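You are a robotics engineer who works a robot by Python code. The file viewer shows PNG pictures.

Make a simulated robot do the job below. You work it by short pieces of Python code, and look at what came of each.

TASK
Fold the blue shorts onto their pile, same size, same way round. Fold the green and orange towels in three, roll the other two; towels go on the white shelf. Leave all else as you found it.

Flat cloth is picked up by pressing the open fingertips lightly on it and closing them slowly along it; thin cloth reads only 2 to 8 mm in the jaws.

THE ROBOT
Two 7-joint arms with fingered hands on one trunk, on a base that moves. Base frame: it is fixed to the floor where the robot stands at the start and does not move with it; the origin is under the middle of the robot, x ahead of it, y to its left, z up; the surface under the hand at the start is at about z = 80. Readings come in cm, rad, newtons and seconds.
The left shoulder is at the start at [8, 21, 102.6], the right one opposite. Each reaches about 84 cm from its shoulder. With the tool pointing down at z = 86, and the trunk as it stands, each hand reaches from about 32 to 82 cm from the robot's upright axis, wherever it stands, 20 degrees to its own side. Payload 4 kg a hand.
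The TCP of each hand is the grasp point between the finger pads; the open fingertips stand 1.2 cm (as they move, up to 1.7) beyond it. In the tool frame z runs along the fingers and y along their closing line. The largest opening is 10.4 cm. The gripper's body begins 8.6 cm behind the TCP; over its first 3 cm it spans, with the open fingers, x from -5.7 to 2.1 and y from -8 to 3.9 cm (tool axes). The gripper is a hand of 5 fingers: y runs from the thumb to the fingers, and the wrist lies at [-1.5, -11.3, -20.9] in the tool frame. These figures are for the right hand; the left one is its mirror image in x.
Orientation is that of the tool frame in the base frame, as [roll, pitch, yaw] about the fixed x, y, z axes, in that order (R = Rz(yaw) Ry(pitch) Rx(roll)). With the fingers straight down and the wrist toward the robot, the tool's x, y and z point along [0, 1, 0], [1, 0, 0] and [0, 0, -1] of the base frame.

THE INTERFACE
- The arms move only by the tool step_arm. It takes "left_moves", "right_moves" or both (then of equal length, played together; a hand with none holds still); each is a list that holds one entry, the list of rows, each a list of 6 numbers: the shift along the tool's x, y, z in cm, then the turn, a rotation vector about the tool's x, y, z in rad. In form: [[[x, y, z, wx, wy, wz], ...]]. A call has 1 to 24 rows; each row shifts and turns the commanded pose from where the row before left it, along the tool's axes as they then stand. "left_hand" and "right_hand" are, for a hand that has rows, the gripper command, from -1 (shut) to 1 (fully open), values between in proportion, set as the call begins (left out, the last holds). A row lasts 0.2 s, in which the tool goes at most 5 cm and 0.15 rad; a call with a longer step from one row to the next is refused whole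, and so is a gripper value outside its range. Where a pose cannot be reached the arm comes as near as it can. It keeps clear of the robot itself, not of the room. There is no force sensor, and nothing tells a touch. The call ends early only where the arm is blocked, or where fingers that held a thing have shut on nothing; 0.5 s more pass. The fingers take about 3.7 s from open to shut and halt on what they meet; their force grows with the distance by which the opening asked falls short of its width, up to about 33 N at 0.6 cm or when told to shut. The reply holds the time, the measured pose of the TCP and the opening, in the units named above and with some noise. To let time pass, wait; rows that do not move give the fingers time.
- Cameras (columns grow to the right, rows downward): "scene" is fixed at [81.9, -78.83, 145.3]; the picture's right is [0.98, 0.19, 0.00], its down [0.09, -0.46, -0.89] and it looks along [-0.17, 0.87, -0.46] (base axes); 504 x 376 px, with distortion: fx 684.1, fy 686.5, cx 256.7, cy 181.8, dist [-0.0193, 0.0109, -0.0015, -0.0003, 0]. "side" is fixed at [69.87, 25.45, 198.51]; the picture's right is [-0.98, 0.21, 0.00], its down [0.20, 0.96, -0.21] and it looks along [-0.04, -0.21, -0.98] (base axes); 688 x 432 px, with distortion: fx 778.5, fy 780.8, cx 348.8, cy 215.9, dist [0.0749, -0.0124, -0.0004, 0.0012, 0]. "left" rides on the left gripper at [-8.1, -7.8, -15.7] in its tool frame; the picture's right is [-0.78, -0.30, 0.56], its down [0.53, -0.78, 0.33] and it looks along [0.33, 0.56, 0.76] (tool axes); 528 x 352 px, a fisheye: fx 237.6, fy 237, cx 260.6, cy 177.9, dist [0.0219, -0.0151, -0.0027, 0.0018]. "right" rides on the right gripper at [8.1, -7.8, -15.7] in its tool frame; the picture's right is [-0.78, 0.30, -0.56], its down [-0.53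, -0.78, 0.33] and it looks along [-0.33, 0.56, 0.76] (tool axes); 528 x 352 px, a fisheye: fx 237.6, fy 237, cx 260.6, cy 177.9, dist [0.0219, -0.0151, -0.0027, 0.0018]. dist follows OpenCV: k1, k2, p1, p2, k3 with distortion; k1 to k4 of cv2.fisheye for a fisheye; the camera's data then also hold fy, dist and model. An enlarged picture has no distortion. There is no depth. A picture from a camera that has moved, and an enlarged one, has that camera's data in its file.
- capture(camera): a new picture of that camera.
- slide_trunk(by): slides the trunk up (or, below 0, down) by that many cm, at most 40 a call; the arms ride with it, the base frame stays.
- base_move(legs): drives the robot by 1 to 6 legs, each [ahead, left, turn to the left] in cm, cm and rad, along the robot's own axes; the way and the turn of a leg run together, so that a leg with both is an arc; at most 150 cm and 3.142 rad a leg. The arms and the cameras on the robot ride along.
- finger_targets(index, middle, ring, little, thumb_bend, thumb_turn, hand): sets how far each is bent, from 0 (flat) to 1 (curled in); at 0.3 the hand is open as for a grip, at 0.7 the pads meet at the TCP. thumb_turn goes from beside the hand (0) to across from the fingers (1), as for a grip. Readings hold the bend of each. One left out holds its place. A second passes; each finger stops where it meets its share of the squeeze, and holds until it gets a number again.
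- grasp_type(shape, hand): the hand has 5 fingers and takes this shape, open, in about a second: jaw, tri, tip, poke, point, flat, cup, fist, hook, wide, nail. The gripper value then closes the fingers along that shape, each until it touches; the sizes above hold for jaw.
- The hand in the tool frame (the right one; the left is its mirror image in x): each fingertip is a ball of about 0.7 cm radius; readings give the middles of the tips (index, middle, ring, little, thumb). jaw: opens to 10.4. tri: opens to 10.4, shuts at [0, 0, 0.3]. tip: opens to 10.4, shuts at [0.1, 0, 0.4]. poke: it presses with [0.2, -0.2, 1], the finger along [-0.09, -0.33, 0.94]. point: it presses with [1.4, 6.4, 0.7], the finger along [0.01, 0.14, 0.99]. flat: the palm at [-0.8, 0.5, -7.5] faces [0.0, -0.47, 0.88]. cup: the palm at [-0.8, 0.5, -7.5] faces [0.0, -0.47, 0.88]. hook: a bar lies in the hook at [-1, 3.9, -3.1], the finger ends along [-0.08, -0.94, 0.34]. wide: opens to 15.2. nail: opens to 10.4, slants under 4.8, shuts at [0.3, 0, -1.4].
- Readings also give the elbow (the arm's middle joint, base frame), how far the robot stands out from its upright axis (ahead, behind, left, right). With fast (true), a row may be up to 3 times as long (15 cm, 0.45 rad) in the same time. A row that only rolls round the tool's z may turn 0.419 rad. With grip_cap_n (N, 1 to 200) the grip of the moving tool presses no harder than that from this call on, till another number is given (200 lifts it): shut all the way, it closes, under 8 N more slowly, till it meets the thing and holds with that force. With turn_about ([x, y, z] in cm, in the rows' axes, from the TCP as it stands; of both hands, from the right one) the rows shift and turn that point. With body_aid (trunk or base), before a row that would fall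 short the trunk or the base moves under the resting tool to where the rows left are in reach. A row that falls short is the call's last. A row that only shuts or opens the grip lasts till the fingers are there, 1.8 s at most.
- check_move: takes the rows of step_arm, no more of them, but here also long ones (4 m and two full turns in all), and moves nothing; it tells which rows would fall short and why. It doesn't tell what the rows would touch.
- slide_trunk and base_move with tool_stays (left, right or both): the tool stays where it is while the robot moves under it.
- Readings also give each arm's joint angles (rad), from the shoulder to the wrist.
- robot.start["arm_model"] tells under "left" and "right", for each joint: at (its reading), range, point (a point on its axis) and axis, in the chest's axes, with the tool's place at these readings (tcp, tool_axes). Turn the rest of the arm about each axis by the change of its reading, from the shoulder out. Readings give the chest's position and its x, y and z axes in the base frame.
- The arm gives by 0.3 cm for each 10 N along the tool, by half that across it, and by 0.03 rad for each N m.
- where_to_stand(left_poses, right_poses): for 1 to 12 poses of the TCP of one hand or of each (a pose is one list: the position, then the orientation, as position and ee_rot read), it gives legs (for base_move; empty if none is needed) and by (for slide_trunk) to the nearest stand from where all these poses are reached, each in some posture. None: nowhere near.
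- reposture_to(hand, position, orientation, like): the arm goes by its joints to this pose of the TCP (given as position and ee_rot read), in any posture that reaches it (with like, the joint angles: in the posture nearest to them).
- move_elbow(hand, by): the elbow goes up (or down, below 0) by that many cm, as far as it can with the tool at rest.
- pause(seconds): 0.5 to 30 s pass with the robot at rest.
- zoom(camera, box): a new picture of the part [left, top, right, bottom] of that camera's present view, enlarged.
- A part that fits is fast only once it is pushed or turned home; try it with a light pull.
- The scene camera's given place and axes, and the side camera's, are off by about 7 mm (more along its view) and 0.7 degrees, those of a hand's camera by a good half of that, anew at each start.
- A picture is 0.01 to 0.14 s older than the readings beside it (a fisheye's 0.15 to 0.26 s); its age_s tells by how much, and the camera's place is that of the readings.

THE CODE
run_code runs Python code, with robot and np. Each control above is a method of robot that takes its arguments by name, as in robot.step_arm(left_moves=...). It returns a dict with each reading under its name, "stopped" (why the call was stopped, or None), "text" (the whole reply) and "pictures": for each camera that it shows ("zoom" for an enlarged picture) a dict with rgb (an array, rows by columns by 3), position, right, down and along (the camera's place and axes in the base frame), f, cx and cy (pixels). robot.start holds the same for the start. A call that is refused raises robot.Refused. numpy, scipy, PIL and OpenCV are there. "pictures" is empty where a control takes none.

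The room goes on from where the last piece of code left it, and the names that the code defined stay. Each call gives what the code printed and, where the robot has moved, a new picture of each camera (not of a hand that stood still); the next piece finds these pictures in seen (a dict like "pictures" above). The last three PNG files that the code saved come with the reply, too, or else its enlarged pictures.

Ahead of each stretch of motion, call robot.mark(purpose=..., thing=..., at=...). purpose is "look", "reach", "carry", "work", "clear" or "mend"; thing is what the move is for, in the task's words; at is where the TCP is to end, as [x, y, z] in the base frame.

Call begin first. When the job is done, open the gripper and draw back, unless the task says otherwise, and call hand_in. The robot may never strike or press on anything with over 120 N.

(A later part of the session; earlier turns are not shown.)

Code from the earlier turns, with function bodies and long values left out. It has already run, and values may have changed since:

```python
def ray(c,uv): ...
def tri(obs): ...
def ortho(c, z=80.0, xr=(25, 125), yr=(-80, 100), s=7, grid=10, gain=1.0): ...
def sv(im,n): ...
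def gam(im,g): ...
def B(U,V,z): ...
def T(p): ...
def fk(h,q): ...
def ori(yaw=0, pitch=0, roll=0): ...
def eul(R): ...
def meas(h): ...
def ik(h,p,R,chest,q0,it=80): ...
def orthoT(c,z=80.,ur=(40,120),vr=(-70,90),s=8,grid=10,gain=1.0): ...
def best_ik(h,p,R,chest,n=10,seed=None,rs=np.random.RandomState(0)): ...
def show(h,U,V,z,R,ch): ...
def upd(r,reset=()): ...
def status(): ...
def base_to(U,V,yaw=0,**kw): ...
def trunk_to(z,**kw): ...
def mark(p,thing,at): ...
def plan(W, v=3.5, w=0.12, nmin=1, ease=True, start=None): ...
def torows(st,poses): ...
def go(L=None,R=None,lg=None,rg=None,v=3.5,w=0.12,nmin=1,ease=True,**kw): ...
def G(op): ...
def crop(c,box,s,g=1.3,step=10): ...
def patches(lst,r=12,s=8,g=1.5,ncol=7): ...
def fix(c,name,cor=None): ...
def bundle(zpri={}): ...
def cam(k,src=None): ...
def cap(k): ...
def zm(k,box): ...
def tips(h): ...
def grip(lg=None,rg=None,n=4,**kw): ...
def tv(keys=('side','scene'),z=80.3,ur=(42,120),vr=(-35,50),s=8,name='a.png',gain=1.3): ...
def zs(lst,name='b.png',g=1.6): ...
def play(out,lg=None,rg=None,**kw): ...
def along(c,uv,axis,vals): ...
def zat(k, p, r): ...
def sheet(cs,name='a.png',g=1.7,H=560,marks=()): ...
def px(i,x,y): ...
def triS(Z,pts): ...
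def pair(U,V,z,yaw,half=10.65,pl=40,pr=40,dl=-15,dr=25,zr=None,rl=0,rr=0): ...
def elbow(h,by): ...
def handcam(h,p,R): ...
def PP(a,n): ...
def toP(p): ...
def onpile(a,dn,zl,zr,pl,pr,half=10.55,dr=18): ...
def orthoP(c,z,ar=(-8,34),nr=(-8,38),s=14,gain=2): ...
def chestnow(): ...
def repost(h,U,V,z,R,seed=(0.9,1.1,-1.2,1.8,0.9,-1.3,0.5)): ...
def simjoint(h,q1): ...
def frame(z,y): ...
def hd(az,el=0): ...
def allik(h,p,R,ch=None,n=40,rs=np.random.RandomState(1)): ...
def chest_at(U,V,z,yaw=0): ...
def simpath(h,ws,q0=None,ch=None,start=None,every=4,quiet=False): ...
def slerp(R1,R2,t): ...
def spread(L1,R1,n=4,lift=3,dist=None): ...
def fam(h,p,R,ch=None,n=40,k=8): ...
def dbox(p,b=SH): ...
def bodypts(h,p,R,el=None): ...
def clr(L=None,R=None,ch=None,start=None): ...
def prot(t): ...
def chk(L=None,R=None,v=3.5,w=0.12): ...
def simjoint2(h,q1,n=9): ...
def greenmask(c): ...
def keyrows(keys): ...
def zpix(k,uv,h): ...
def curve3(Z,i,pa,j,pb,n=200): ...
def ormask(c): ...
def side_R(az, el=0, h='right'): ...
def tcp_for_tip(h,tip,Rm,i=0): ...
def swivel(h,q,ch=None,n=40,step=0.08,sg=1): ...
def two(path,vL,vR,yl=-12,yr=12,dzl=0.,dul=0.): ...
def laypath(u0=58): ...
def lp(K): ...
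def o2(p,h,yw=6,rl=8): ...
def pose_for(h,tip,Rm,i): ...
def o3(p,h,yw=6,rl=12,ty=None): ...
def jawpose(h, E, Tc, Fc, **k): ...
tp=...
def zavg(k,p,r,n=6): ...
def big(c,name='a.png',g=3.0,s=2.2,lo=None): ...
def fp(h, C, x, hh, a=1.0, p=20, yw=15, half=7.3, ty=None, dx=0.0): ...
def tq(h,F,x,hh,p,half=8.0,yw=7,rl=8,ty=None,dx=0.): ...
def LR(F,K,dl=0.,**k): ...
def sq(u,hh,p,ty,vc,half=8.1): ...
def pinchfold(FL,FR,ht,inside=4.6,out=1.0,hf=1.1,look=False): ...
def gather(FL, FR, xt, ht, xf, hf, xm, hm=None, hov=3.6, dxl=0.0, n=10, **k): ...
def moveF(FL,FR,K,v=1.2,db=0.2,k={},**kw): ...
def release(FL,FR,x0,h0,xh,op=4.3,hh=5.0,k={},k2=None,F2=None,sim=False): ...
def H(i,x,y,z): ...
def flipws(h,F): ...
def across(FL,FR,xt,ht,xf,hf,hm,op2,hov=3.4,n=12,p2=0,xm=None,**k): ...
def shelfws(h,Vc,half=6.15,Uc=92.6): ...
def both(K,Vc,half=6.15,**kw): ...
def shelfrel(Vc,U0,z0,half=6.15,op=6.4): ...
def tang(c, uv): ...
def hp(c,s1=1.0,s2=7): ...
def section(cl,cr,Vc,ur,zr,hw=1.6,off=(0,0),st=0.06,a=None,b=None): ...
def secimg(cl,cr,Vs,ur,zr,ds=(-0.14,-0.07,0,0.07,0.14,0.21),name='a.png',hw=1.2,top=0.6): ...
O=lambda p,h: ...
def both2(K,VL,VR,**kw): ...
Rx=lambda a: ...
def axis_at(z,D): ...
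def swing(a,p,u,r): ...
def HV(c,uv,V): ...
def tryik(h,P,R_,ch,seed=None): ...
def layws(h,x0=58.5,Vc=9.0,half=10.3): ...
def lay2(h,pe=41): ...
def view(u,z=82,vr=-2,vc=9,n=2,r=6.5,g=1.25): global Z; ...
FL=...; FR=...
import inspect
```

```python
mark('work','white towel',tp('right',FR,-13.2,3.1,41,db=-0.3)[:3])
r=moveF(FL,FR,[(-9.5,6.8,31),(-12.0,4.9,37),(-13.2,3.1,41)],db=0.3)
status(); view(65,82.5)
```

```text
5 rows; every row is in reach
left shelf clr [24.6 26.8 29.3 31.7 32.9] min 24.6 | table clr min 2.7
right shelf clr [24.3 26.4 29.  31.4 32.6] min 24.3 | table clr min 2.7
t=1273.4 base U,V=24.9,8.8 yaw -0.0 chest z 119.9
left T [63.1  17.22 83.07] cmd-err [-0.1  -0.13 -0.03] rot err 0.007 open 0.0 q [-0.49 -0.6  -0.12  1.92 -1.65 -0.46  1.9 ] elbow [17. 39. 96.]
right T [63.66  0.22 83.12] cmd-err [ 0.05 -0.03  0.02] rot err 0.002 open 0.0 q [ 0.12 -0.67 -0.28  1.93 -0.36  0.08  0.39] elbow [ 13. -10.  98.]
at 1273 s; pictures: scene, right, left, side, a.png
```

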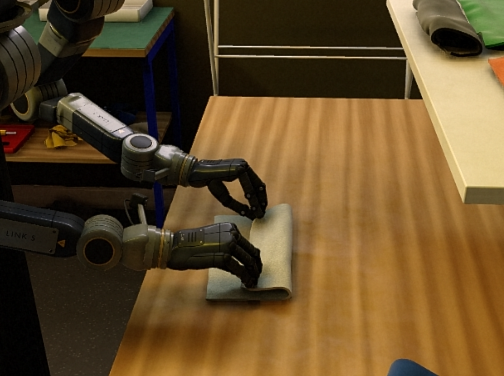

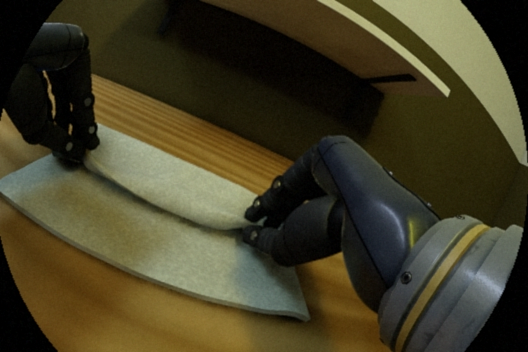

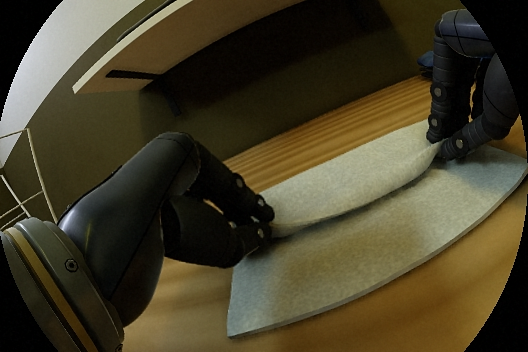

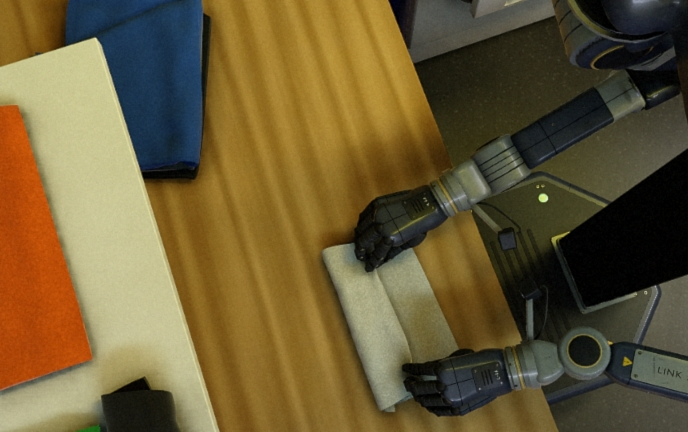

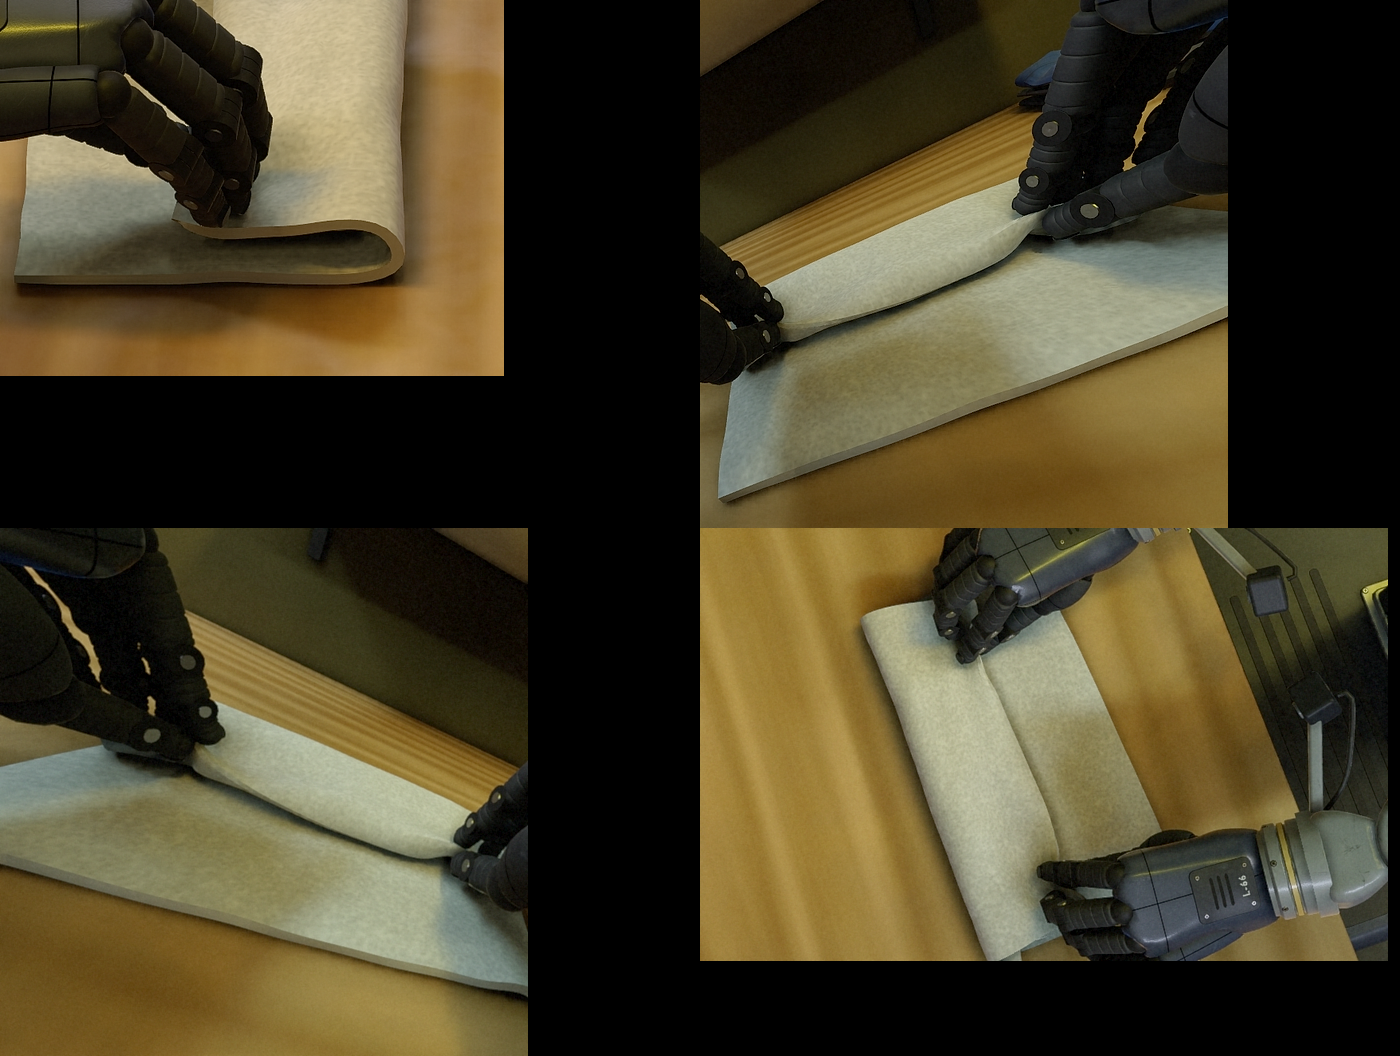

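```python
Z=[zavg('scene',(66,-3,81.5),5.5,4),zavg('left',(65,1,82),5,2),zavg('right',(65,18,82),5,2),zat('side',(66,20,82),7)]; sheet(Z,g=1.6)
```

```text
at 1273 s; pictures: a.png
```

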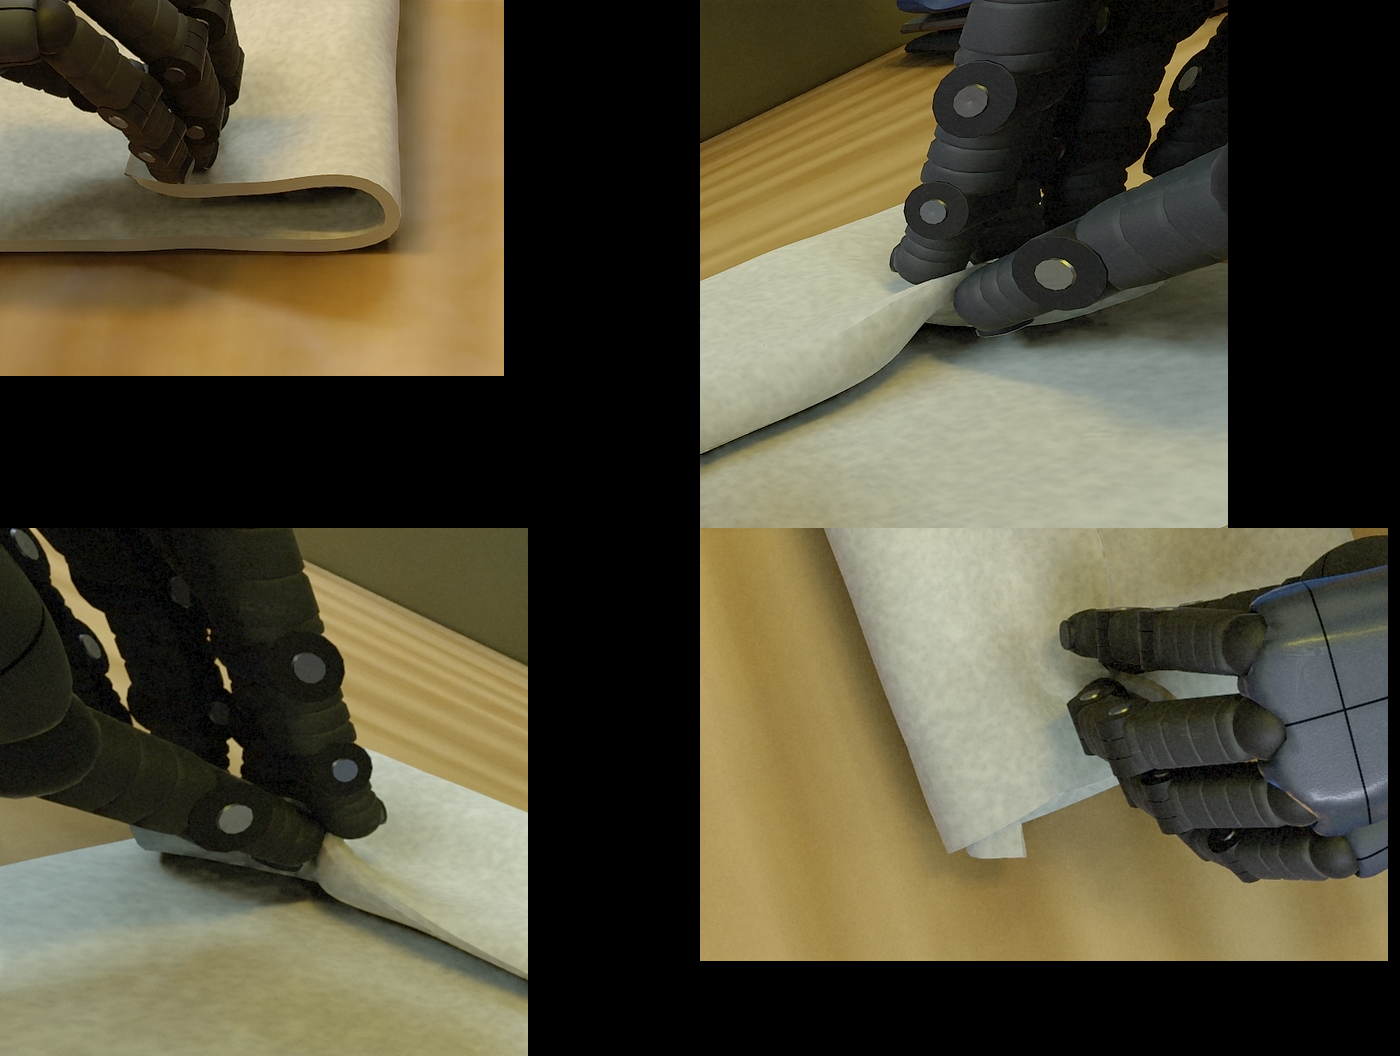

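```python
mark('work','white towel',tp('right',FR,-11.7,2.8,41,db=-0.3)[:3])
r=moveF(FL,FR,[(-11.7,2.8,41)],db=0.3)
view(66,82.5)
```

```text
2 rows; every row is in reach
left shelf clr [32.5 32.1] min 32.1 | table clr min 2.4
right shelf clr [32.2 31.8] min 31.8 | table clr min 2.4
at 1275 s; pictures: scene, right, left, side, a.png
```

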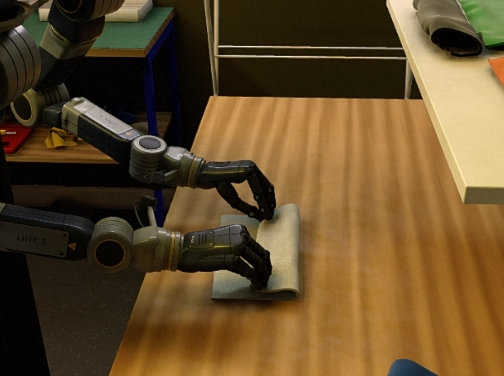

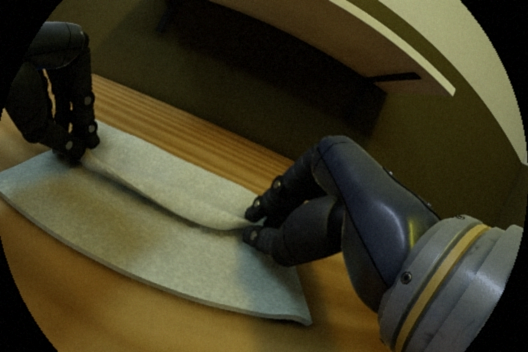

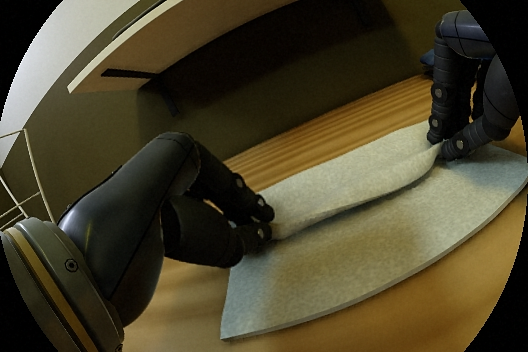

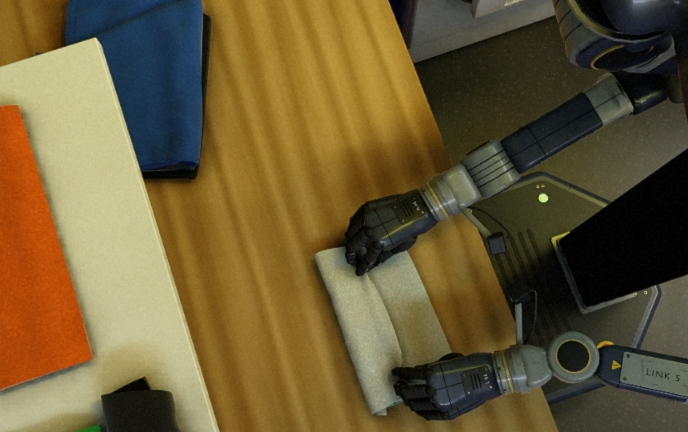

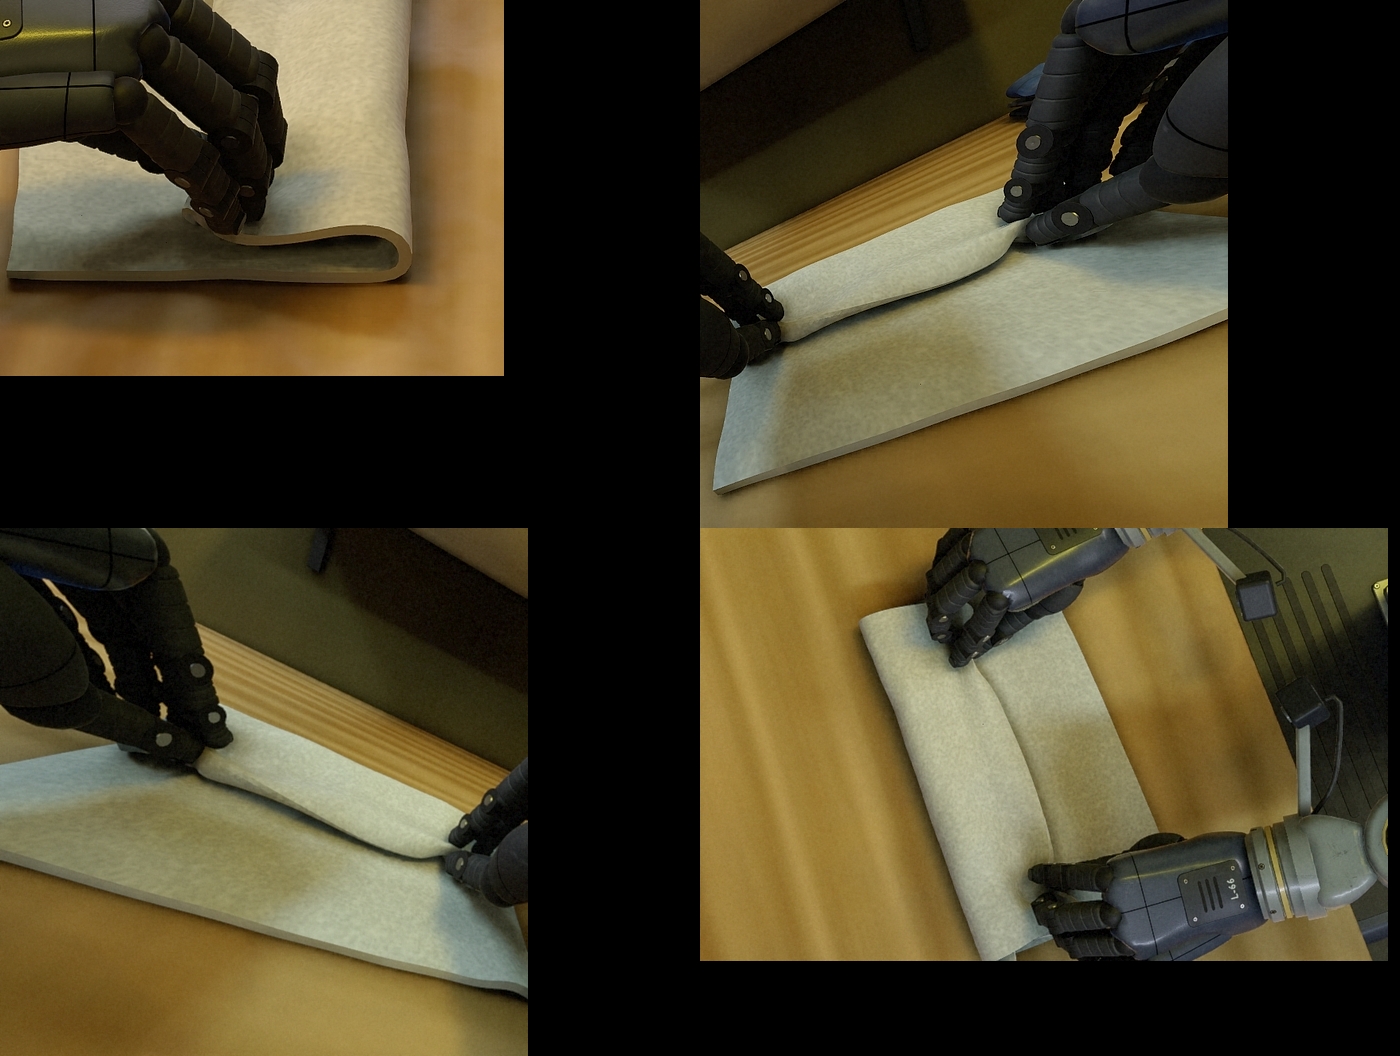

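```python
mark('clear','white towel',(71.5,0.9,86))
r=release(FL,FR,-11.7,2.8,-5.2,op=3.8,hh=6.2)
status(); view(66,82.5)
```

```text
9 rows; every row is in reach
left shelf clr [32.4 32.6 31.7 30.2 28.8 27.8 25.6 22.7 21. ] min 21.0 | table clr min 3.2
right shelf clr [32.1 32.3 31.4 29.9 28.5 27.4 25.3 22.3 20.6] min 20.6 | table clr min 3.2
t=1279.0 base U,V=24.9,8.8 yaw -0.0 chest z 120.0
left T [71.09 17.2  86.44] cmd-err [-0.11 -0.13 -0.1 ] rot err 0.004 open 3.84 q [-0.63  0.16  0.44  1.94  0.04 -1.4   0.17] elbow [35. 28. 90.]
right T [71.66  0.73 86.54] cmd-err [ 0.05  0.03 -0.  ] rot err 0.003 open 3.75 q [-0.21  0.17  0.01  1.92  0.13 -1.4   0.16] elbow [ 36. -11.  90.]
at 1279 s; pictures: scene, right, left, side, a.png
```

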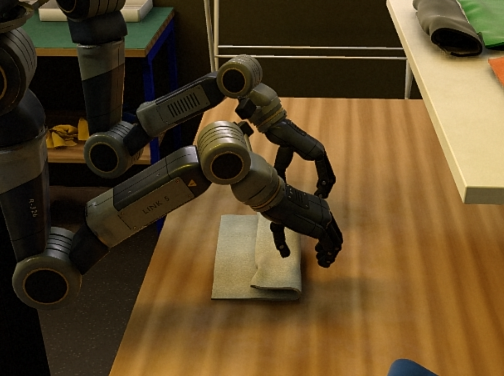

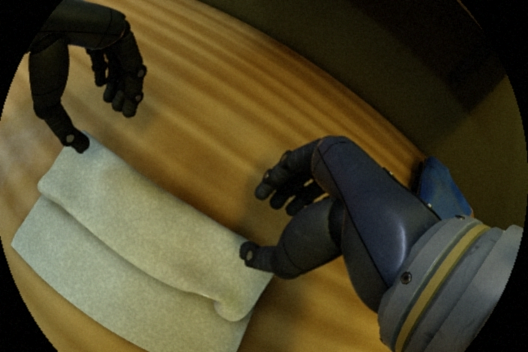

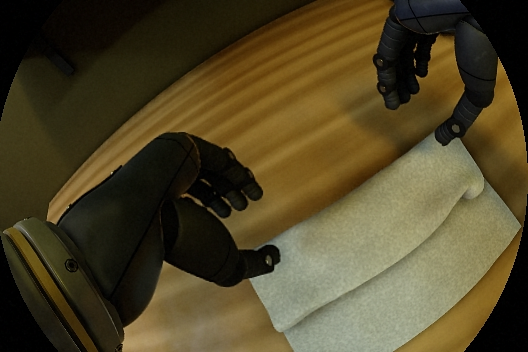

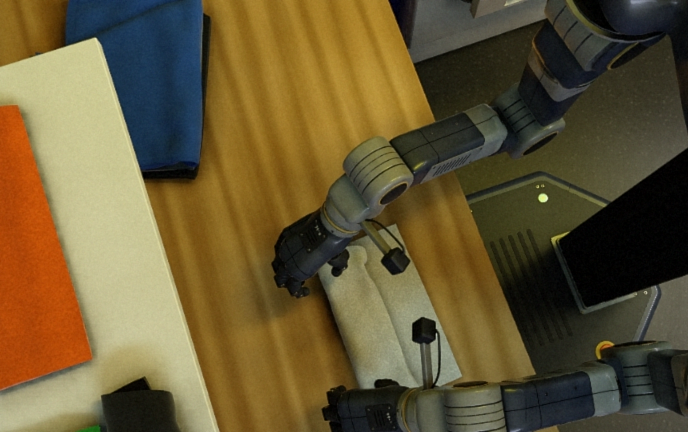

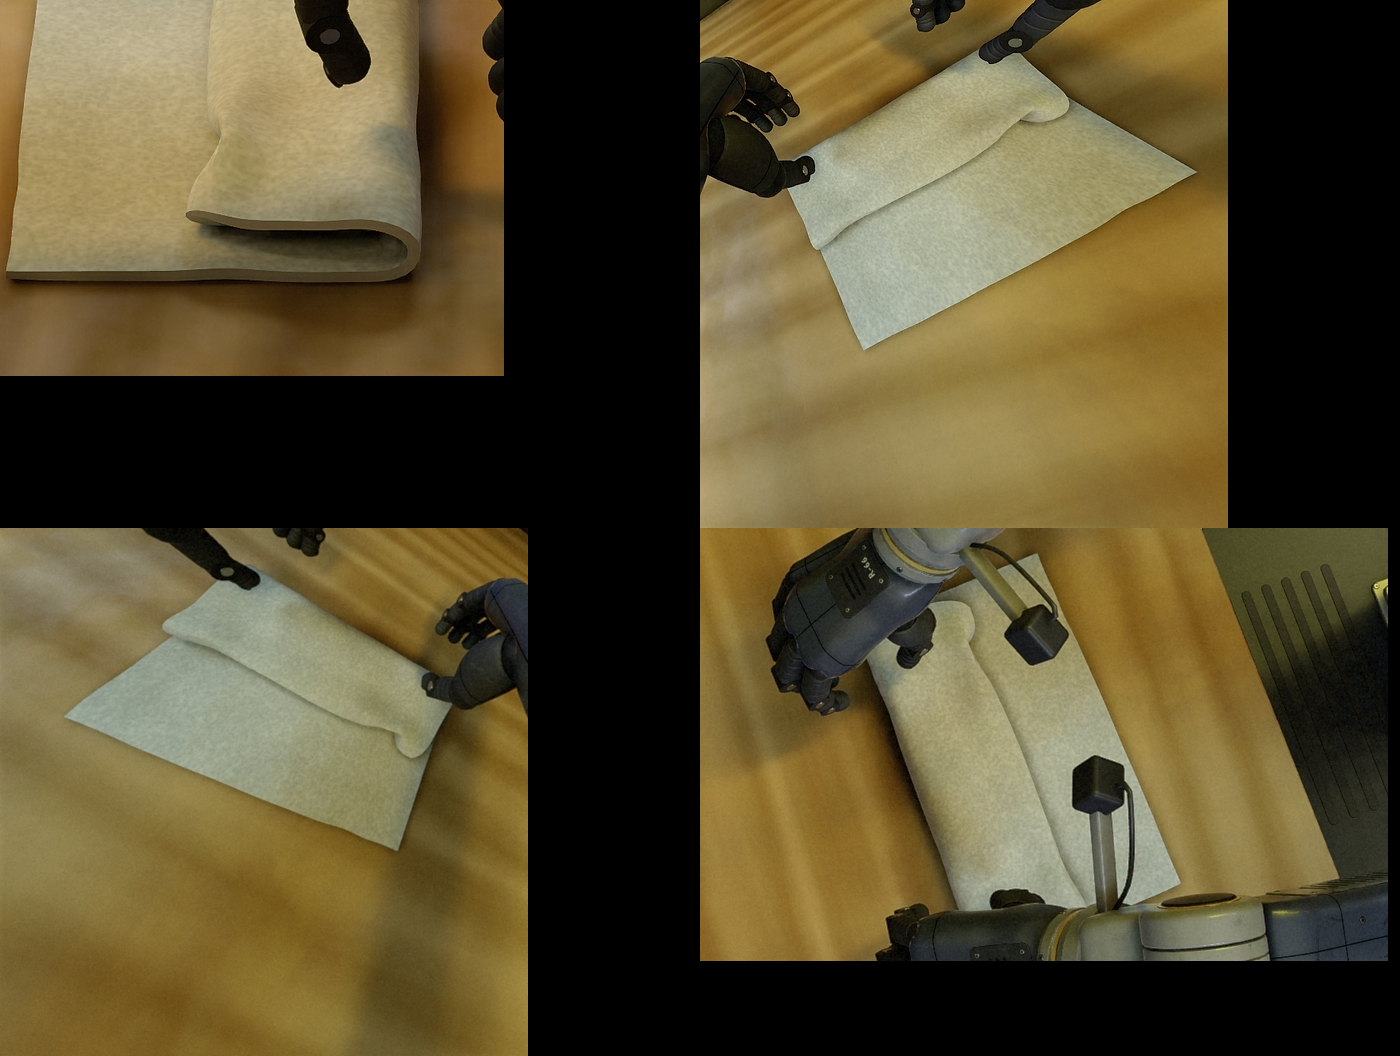

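```python
for nm,pts in (('hemR',(0,8,277,80.2)),('farR',(0,420,255,81.2)),('lipR',(0,187,215,82.2))):
    print(nm,H(*pts))
print('left cam: hemR',H(1,1196-700,172,80.3),'hemL',H(1,864-700,349,80.3))
print('right cam: hemL',H(2,65,717-528,80.3),'hemR',H(2,398,850-528,80.3))
```

```text
hemR [57.9 -4.4 80.2]
farR [71.7 -3.4 81.2]
lipR [63.8 -3.1 82.2]
left cam: hemR [111.9 104.9  80.3] hemL [188.7 553.4  80.3]
right cam: hemL [118.6 113.7  80.3] hemR [212.4  90.4  80.3]
at 1279 s; pictures: none, as the robot has not moved
```

```python
print('left cam: hemR',H(1,1196,172,80.3),'hemL',H(1,864,349,80.3))
print('right cam: hemL',H(2,65,717,80.3),'hemR',H(2,398,850,80.3))
tv([Z[1],Z[2],Z[3],Z[0]],z=81.8,ur=(52,78),vr=(-8,26),s=20,gain=1.3)
```

```text
left cam: hemR [57.3 -4.8 80.3] hemL [55.8 20.3 80.3]
right cam: hemL [55.9 20.5 80.3] hemR [57.7 -4.5 80.3]
at 1279 s; pictures: a.png
```

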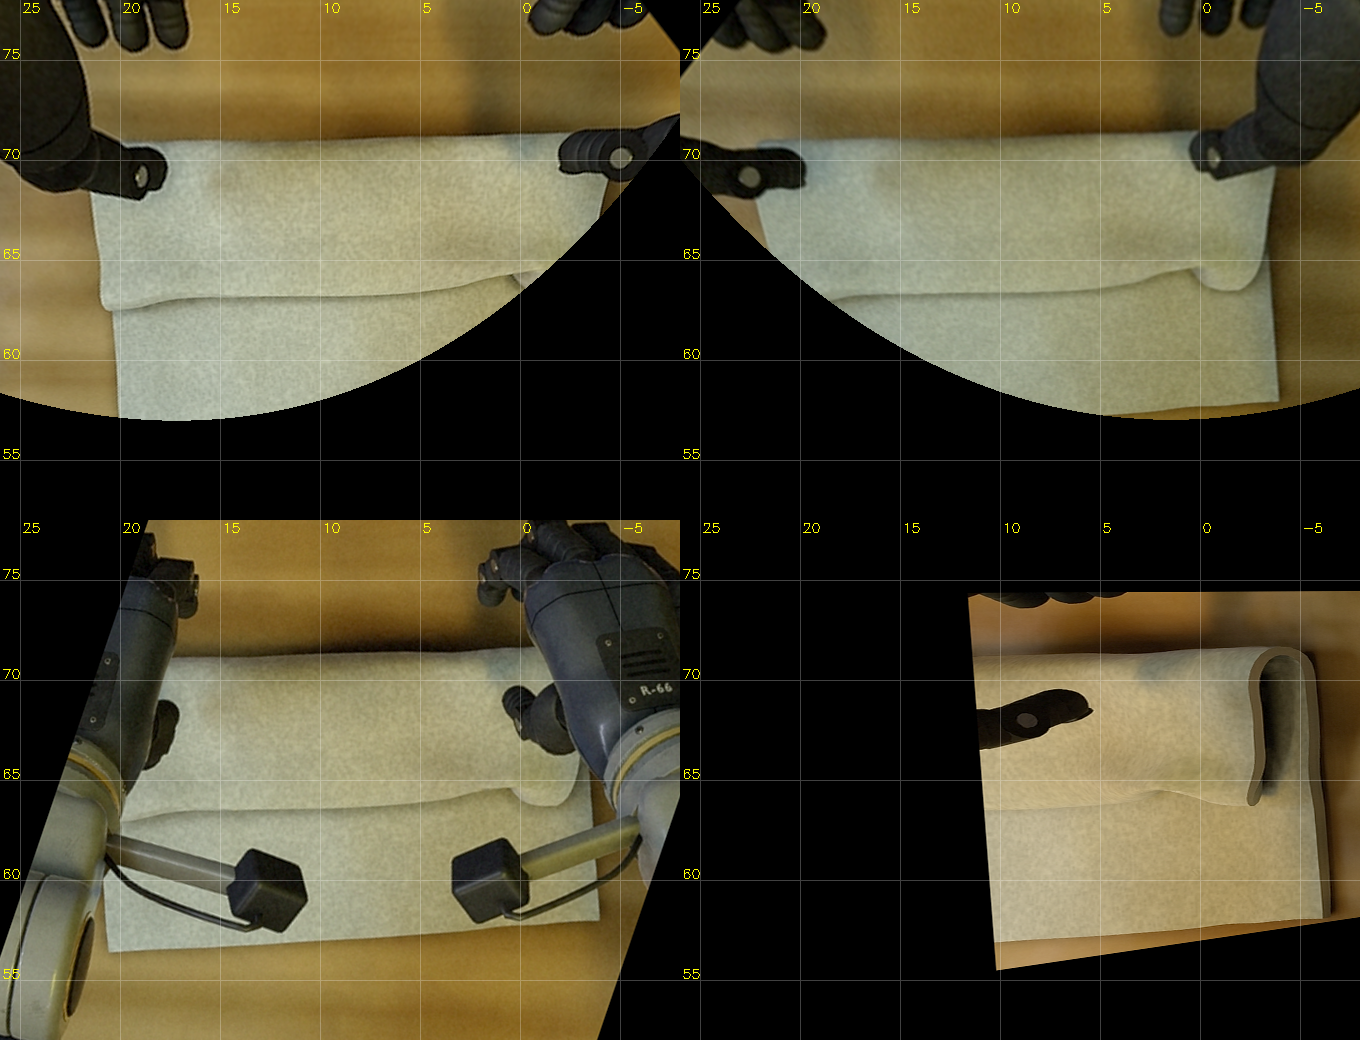

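```python
TY=2.0; FL=(71.1,17.0); FR=(71.6,1.8)
ok=pinchfold(FL,FR,1.6,inside=2.5,out=1.0,hf=1.1)
if ok:
    r=moveF(FL,FR,[(-1.3,3.4,4),(-3.3,5.9,13)],db=0.15)
status(); view(67,83)
```

```text
4 rows; every row is in reach
left shelf clr [21.5 21.9 21.3 21.1] min 21.1 | table clr min 2.7
right shelf clr [21.  20.9 20.6 20.5] min 20.5 | table clr min 2.8
[[72.17 17.68 81.03]
 [68.42 16.94 81.86]] [[72.87  1.13 81.09]
 [69.03  1.73 81.82]] 2.24 2.41
open 0.0 0.0
5 rows; every row is in reach
left shelf clr [22.1 24.2 24.9 25.3 25.3] min 22.1 | table clr min 3.1
right shelf clr [21.5 23.4 24.3 24.9 24.9] min 21.5 | table clr min 3.2
t=1285.2 base U,V=24.9,8.8 yaw -0.0 chest z 120.0
left T [67.73 16.84 85.82] cmd-err [-0.07 -0.19 -0.08] rot err 0.003 open 0.0 q [-0.71 -0.18  0.32  2.09 -0.09 -1.05  0.45] elbow [27. 34. 91.]
right T [68.35  1.6  85.92] cmd-err [0.04 0.07 0.02] rot err 0.004 open 0.0 q [-0.26 -0.13 -0.04  2.07  0.02 -1.05  0.24] elbow [ 27. -14.  90.]
at 1285 s; pictures: scene, right, left, side, a.png
```

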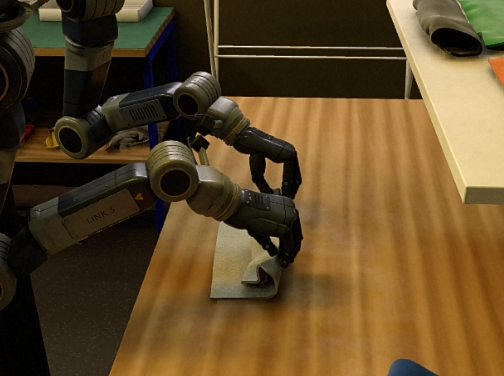

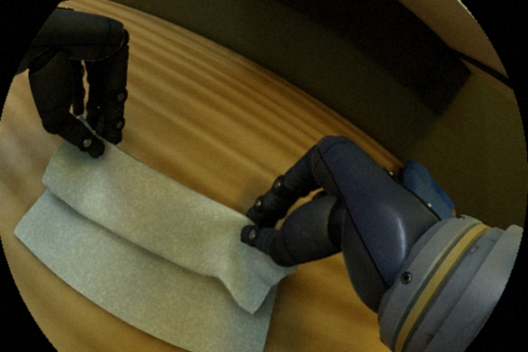

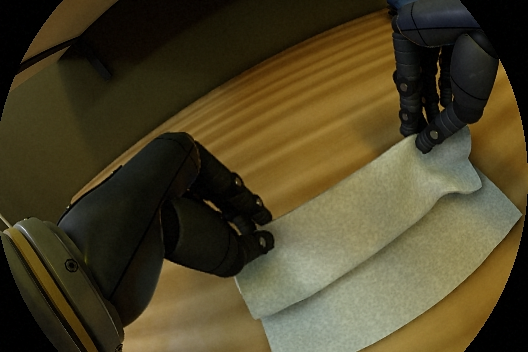

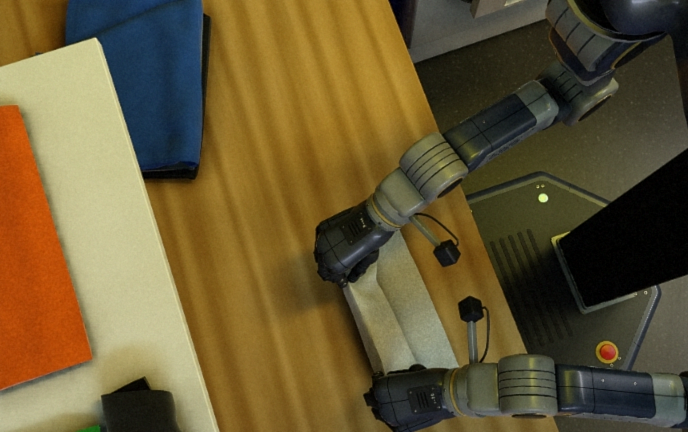

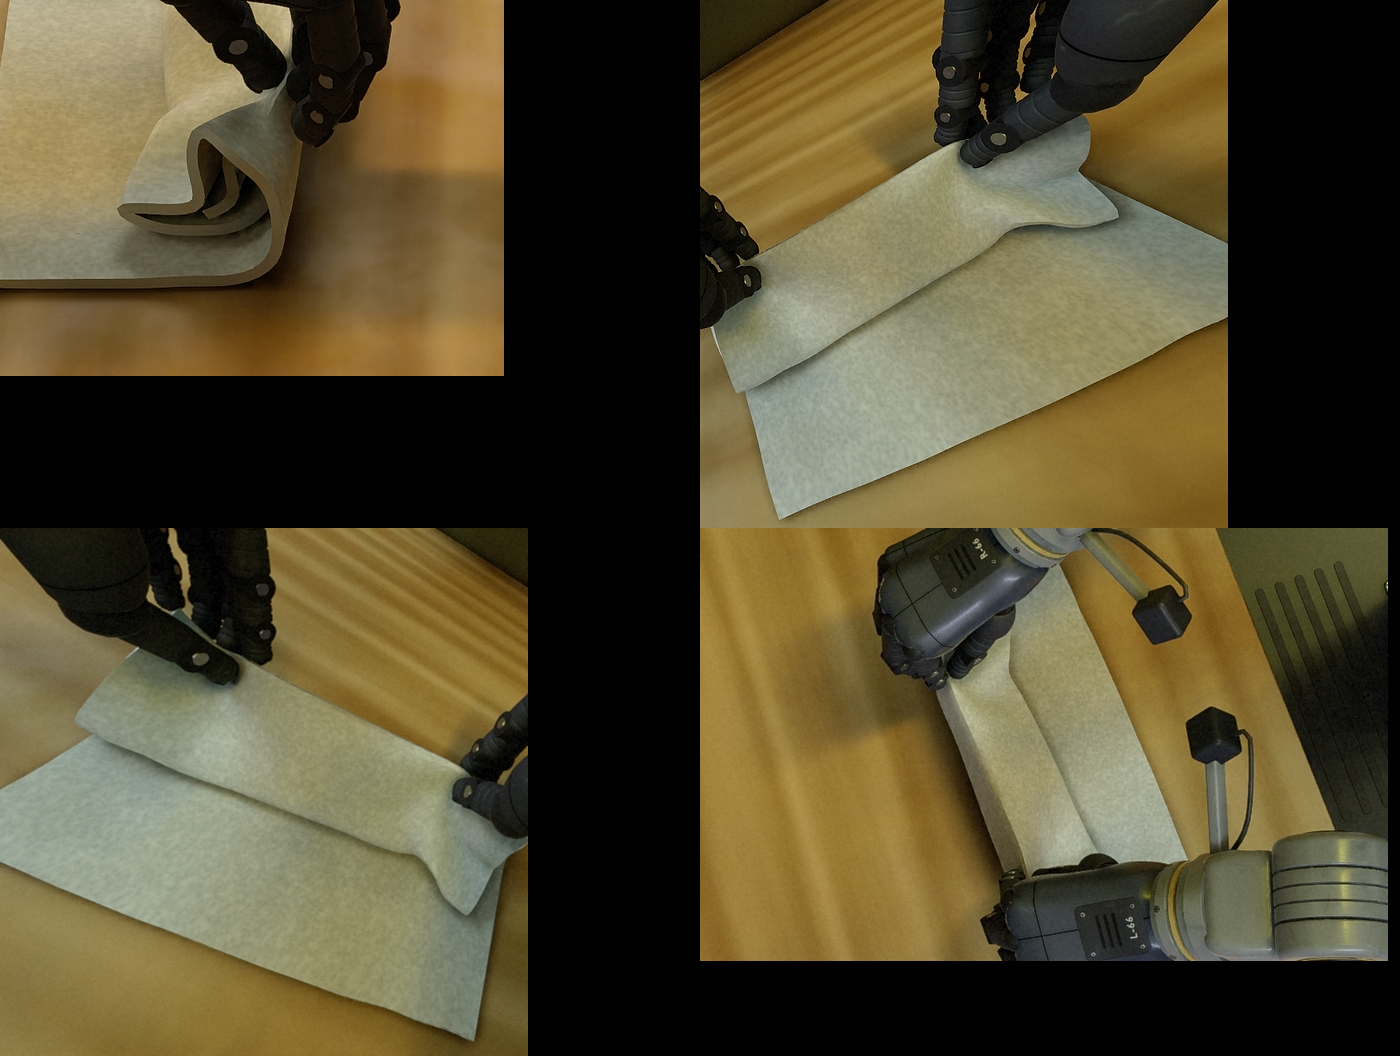

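```python
r=moveF(FL,FR,[(-5.0,7.4,19),(-7.3,8.0,26)],db=0.25)
status(); view(64,83.5)
```

```text
4 rows; every row is in reach
left shelf clr [25.5 26.2 27.5 28.2] min 25.5 | table clr min 8.8
right shelf clr [25.1 25.8 27.  27.8] min 25.1 | table clr min 8.8
t=1286.8 base U,V=24.9,8.8 yaw -0.0 chest z 120.0
left T [63.61 16.8  87.99] cmd-err [-0.18 -0.19 -0.01] rot err 0.002 open 0.0 q [-0.71 -0.48  0.09  2.21 -0.57 -0.77  0.92] elbow [21. 40. 94.]
right T [64.27  1.44 88.05] cmd-err [-0.04  0.14  0.05] rot err 0.003 open 0.0 q [-0.25 -0.46 -0.14  2.21 -0.25 -0.64  0.44] elbow [ 18. -16.  94.]
at 1287 s; pictures: scene, right, left, side, a.png
```

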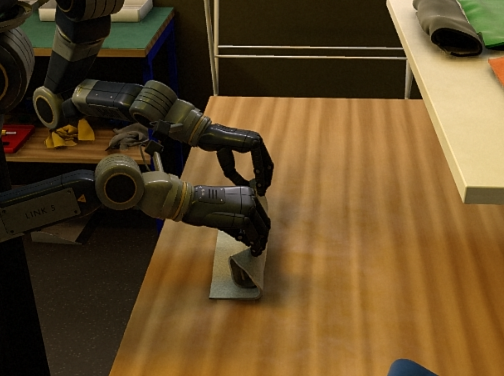

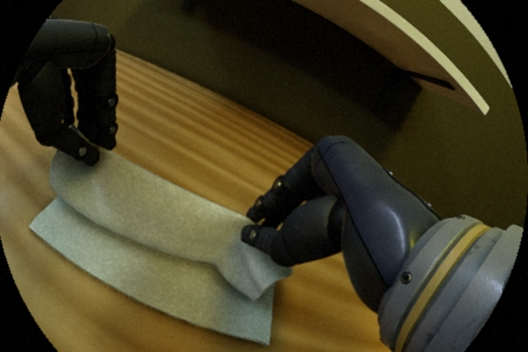

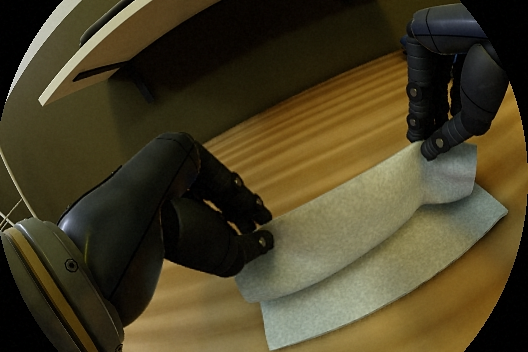

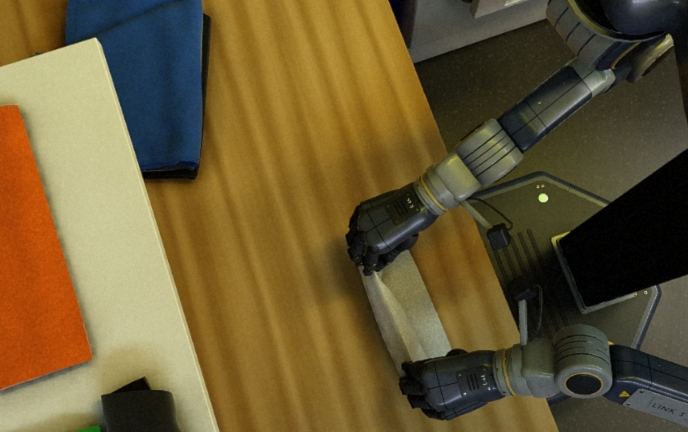

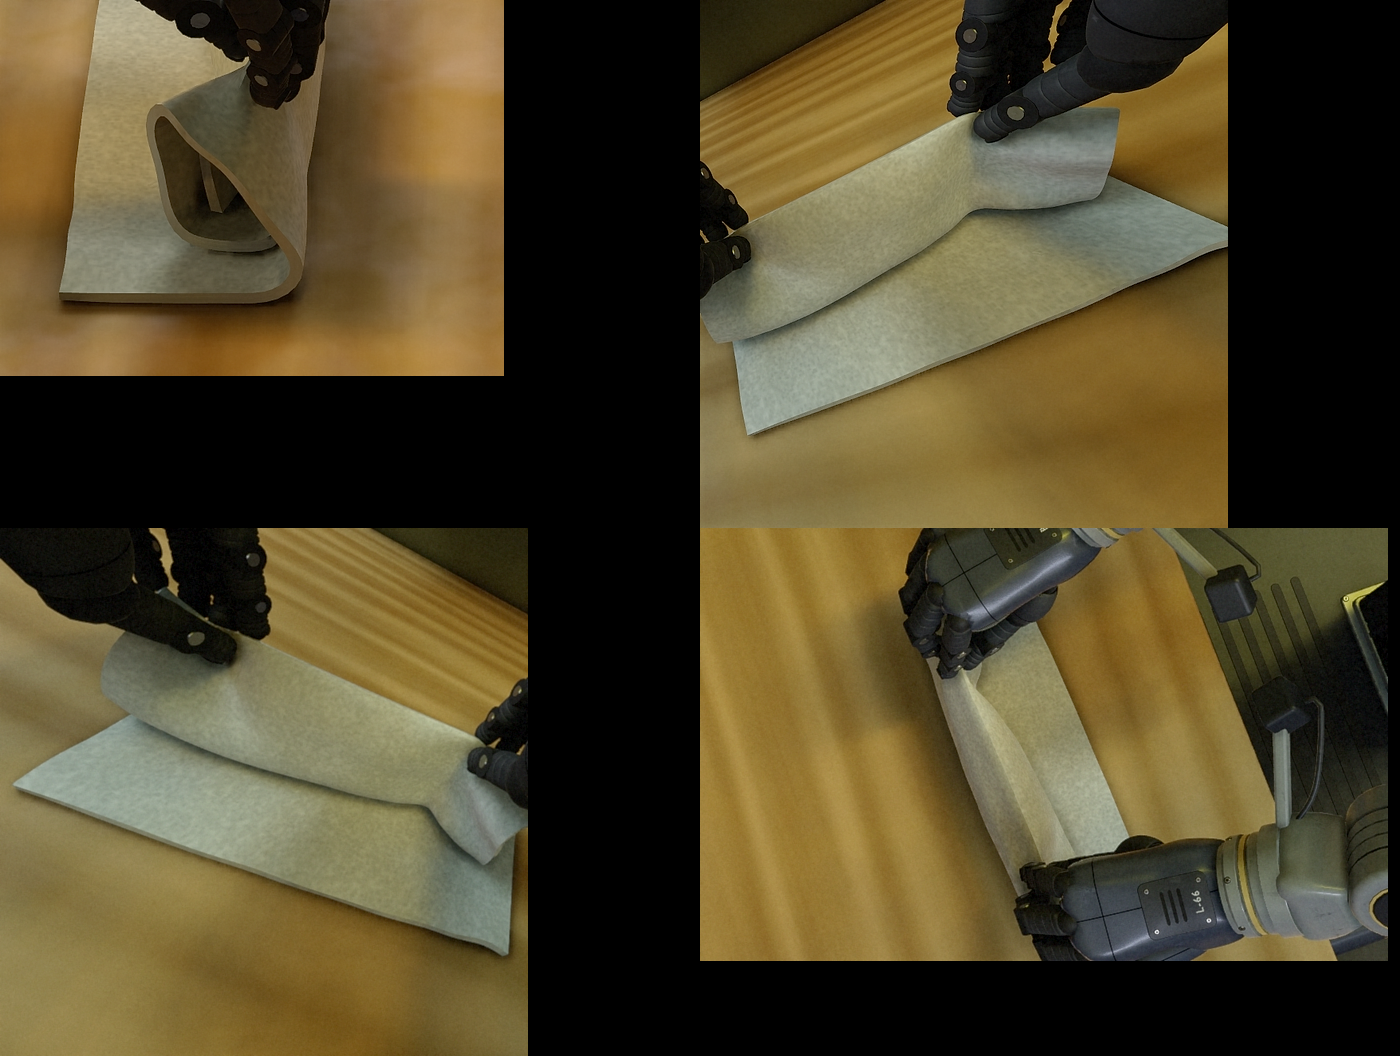

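```python
r=moveF(FL,FR,[(-10.4,7.2,32),(-12.9,5.2,37),(-14.0,3.4,41)],db=0.25)
status(); view(61,82.5)
import dis
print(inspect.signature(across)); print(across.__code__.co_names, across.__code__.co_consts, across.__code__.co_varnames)
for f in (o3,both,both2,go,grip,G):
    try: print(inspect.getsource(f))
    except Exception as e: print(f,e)
```

```text
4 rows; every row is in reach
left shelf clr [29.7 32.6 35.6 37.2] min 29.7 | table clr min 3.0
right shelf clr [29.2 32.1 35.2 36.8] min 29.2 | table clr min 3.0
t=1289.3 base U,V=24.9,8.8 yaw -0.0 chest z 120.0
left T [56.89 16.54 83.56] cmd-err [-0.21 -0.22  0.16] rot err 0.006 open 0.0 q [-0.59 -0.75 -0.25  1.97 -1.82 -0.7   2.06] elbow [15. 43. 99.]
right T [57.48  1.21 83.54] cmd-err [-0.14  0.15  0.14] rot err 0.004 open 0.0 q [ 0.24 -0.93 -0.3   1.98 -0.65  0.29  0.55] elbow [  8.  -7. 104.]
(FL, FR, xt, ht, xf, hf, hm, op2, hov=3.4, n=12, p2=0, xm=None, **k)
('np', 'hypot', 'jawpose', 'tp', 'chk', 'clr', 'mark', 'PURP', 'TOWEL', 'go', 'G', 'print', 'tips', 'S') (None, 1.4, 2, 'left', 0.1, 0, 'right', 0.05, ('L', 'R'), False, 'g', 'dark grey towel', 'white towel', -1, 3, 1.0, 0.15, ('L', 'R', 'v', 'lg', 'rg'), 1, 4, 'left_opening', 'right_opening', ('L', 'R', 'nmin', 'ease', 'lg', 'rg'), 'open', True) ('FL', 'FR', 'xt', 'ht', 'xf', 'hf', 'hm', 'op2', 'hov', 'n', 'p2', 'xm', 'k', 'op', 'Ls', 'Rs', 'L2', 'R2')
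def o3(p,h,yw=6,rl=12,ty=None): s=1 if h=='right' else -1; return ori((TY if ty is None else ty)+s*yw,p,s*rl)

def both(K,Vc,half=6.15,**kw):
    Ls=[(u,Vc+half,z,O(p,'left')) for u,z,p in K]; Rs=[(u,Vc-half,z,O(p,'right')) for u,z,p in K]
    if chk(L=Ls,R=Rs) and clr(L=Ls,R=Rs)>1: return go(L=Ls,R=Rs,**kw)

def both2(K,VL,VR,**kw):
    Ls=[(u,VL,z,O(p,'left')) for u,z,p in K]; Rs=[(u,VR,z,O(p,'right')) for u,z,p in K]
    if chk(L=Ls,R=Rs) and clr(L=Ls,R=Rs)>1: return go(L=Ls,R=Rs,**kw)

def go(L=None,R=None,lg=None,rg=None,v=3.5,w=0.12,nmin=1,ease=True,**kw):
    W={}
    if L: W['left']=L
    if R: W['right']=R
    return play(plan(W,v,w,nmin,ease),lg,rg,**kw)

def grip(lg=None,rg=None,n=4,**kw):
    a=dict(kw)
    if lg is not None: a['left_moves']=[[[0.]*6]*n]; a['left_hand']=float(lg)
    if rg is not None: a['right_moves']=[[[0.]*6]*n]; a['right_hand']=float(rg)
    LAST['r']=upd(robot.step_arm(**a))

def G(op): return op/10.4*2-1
at 1289 s; pictures: scene, right, left, side, a.png
```

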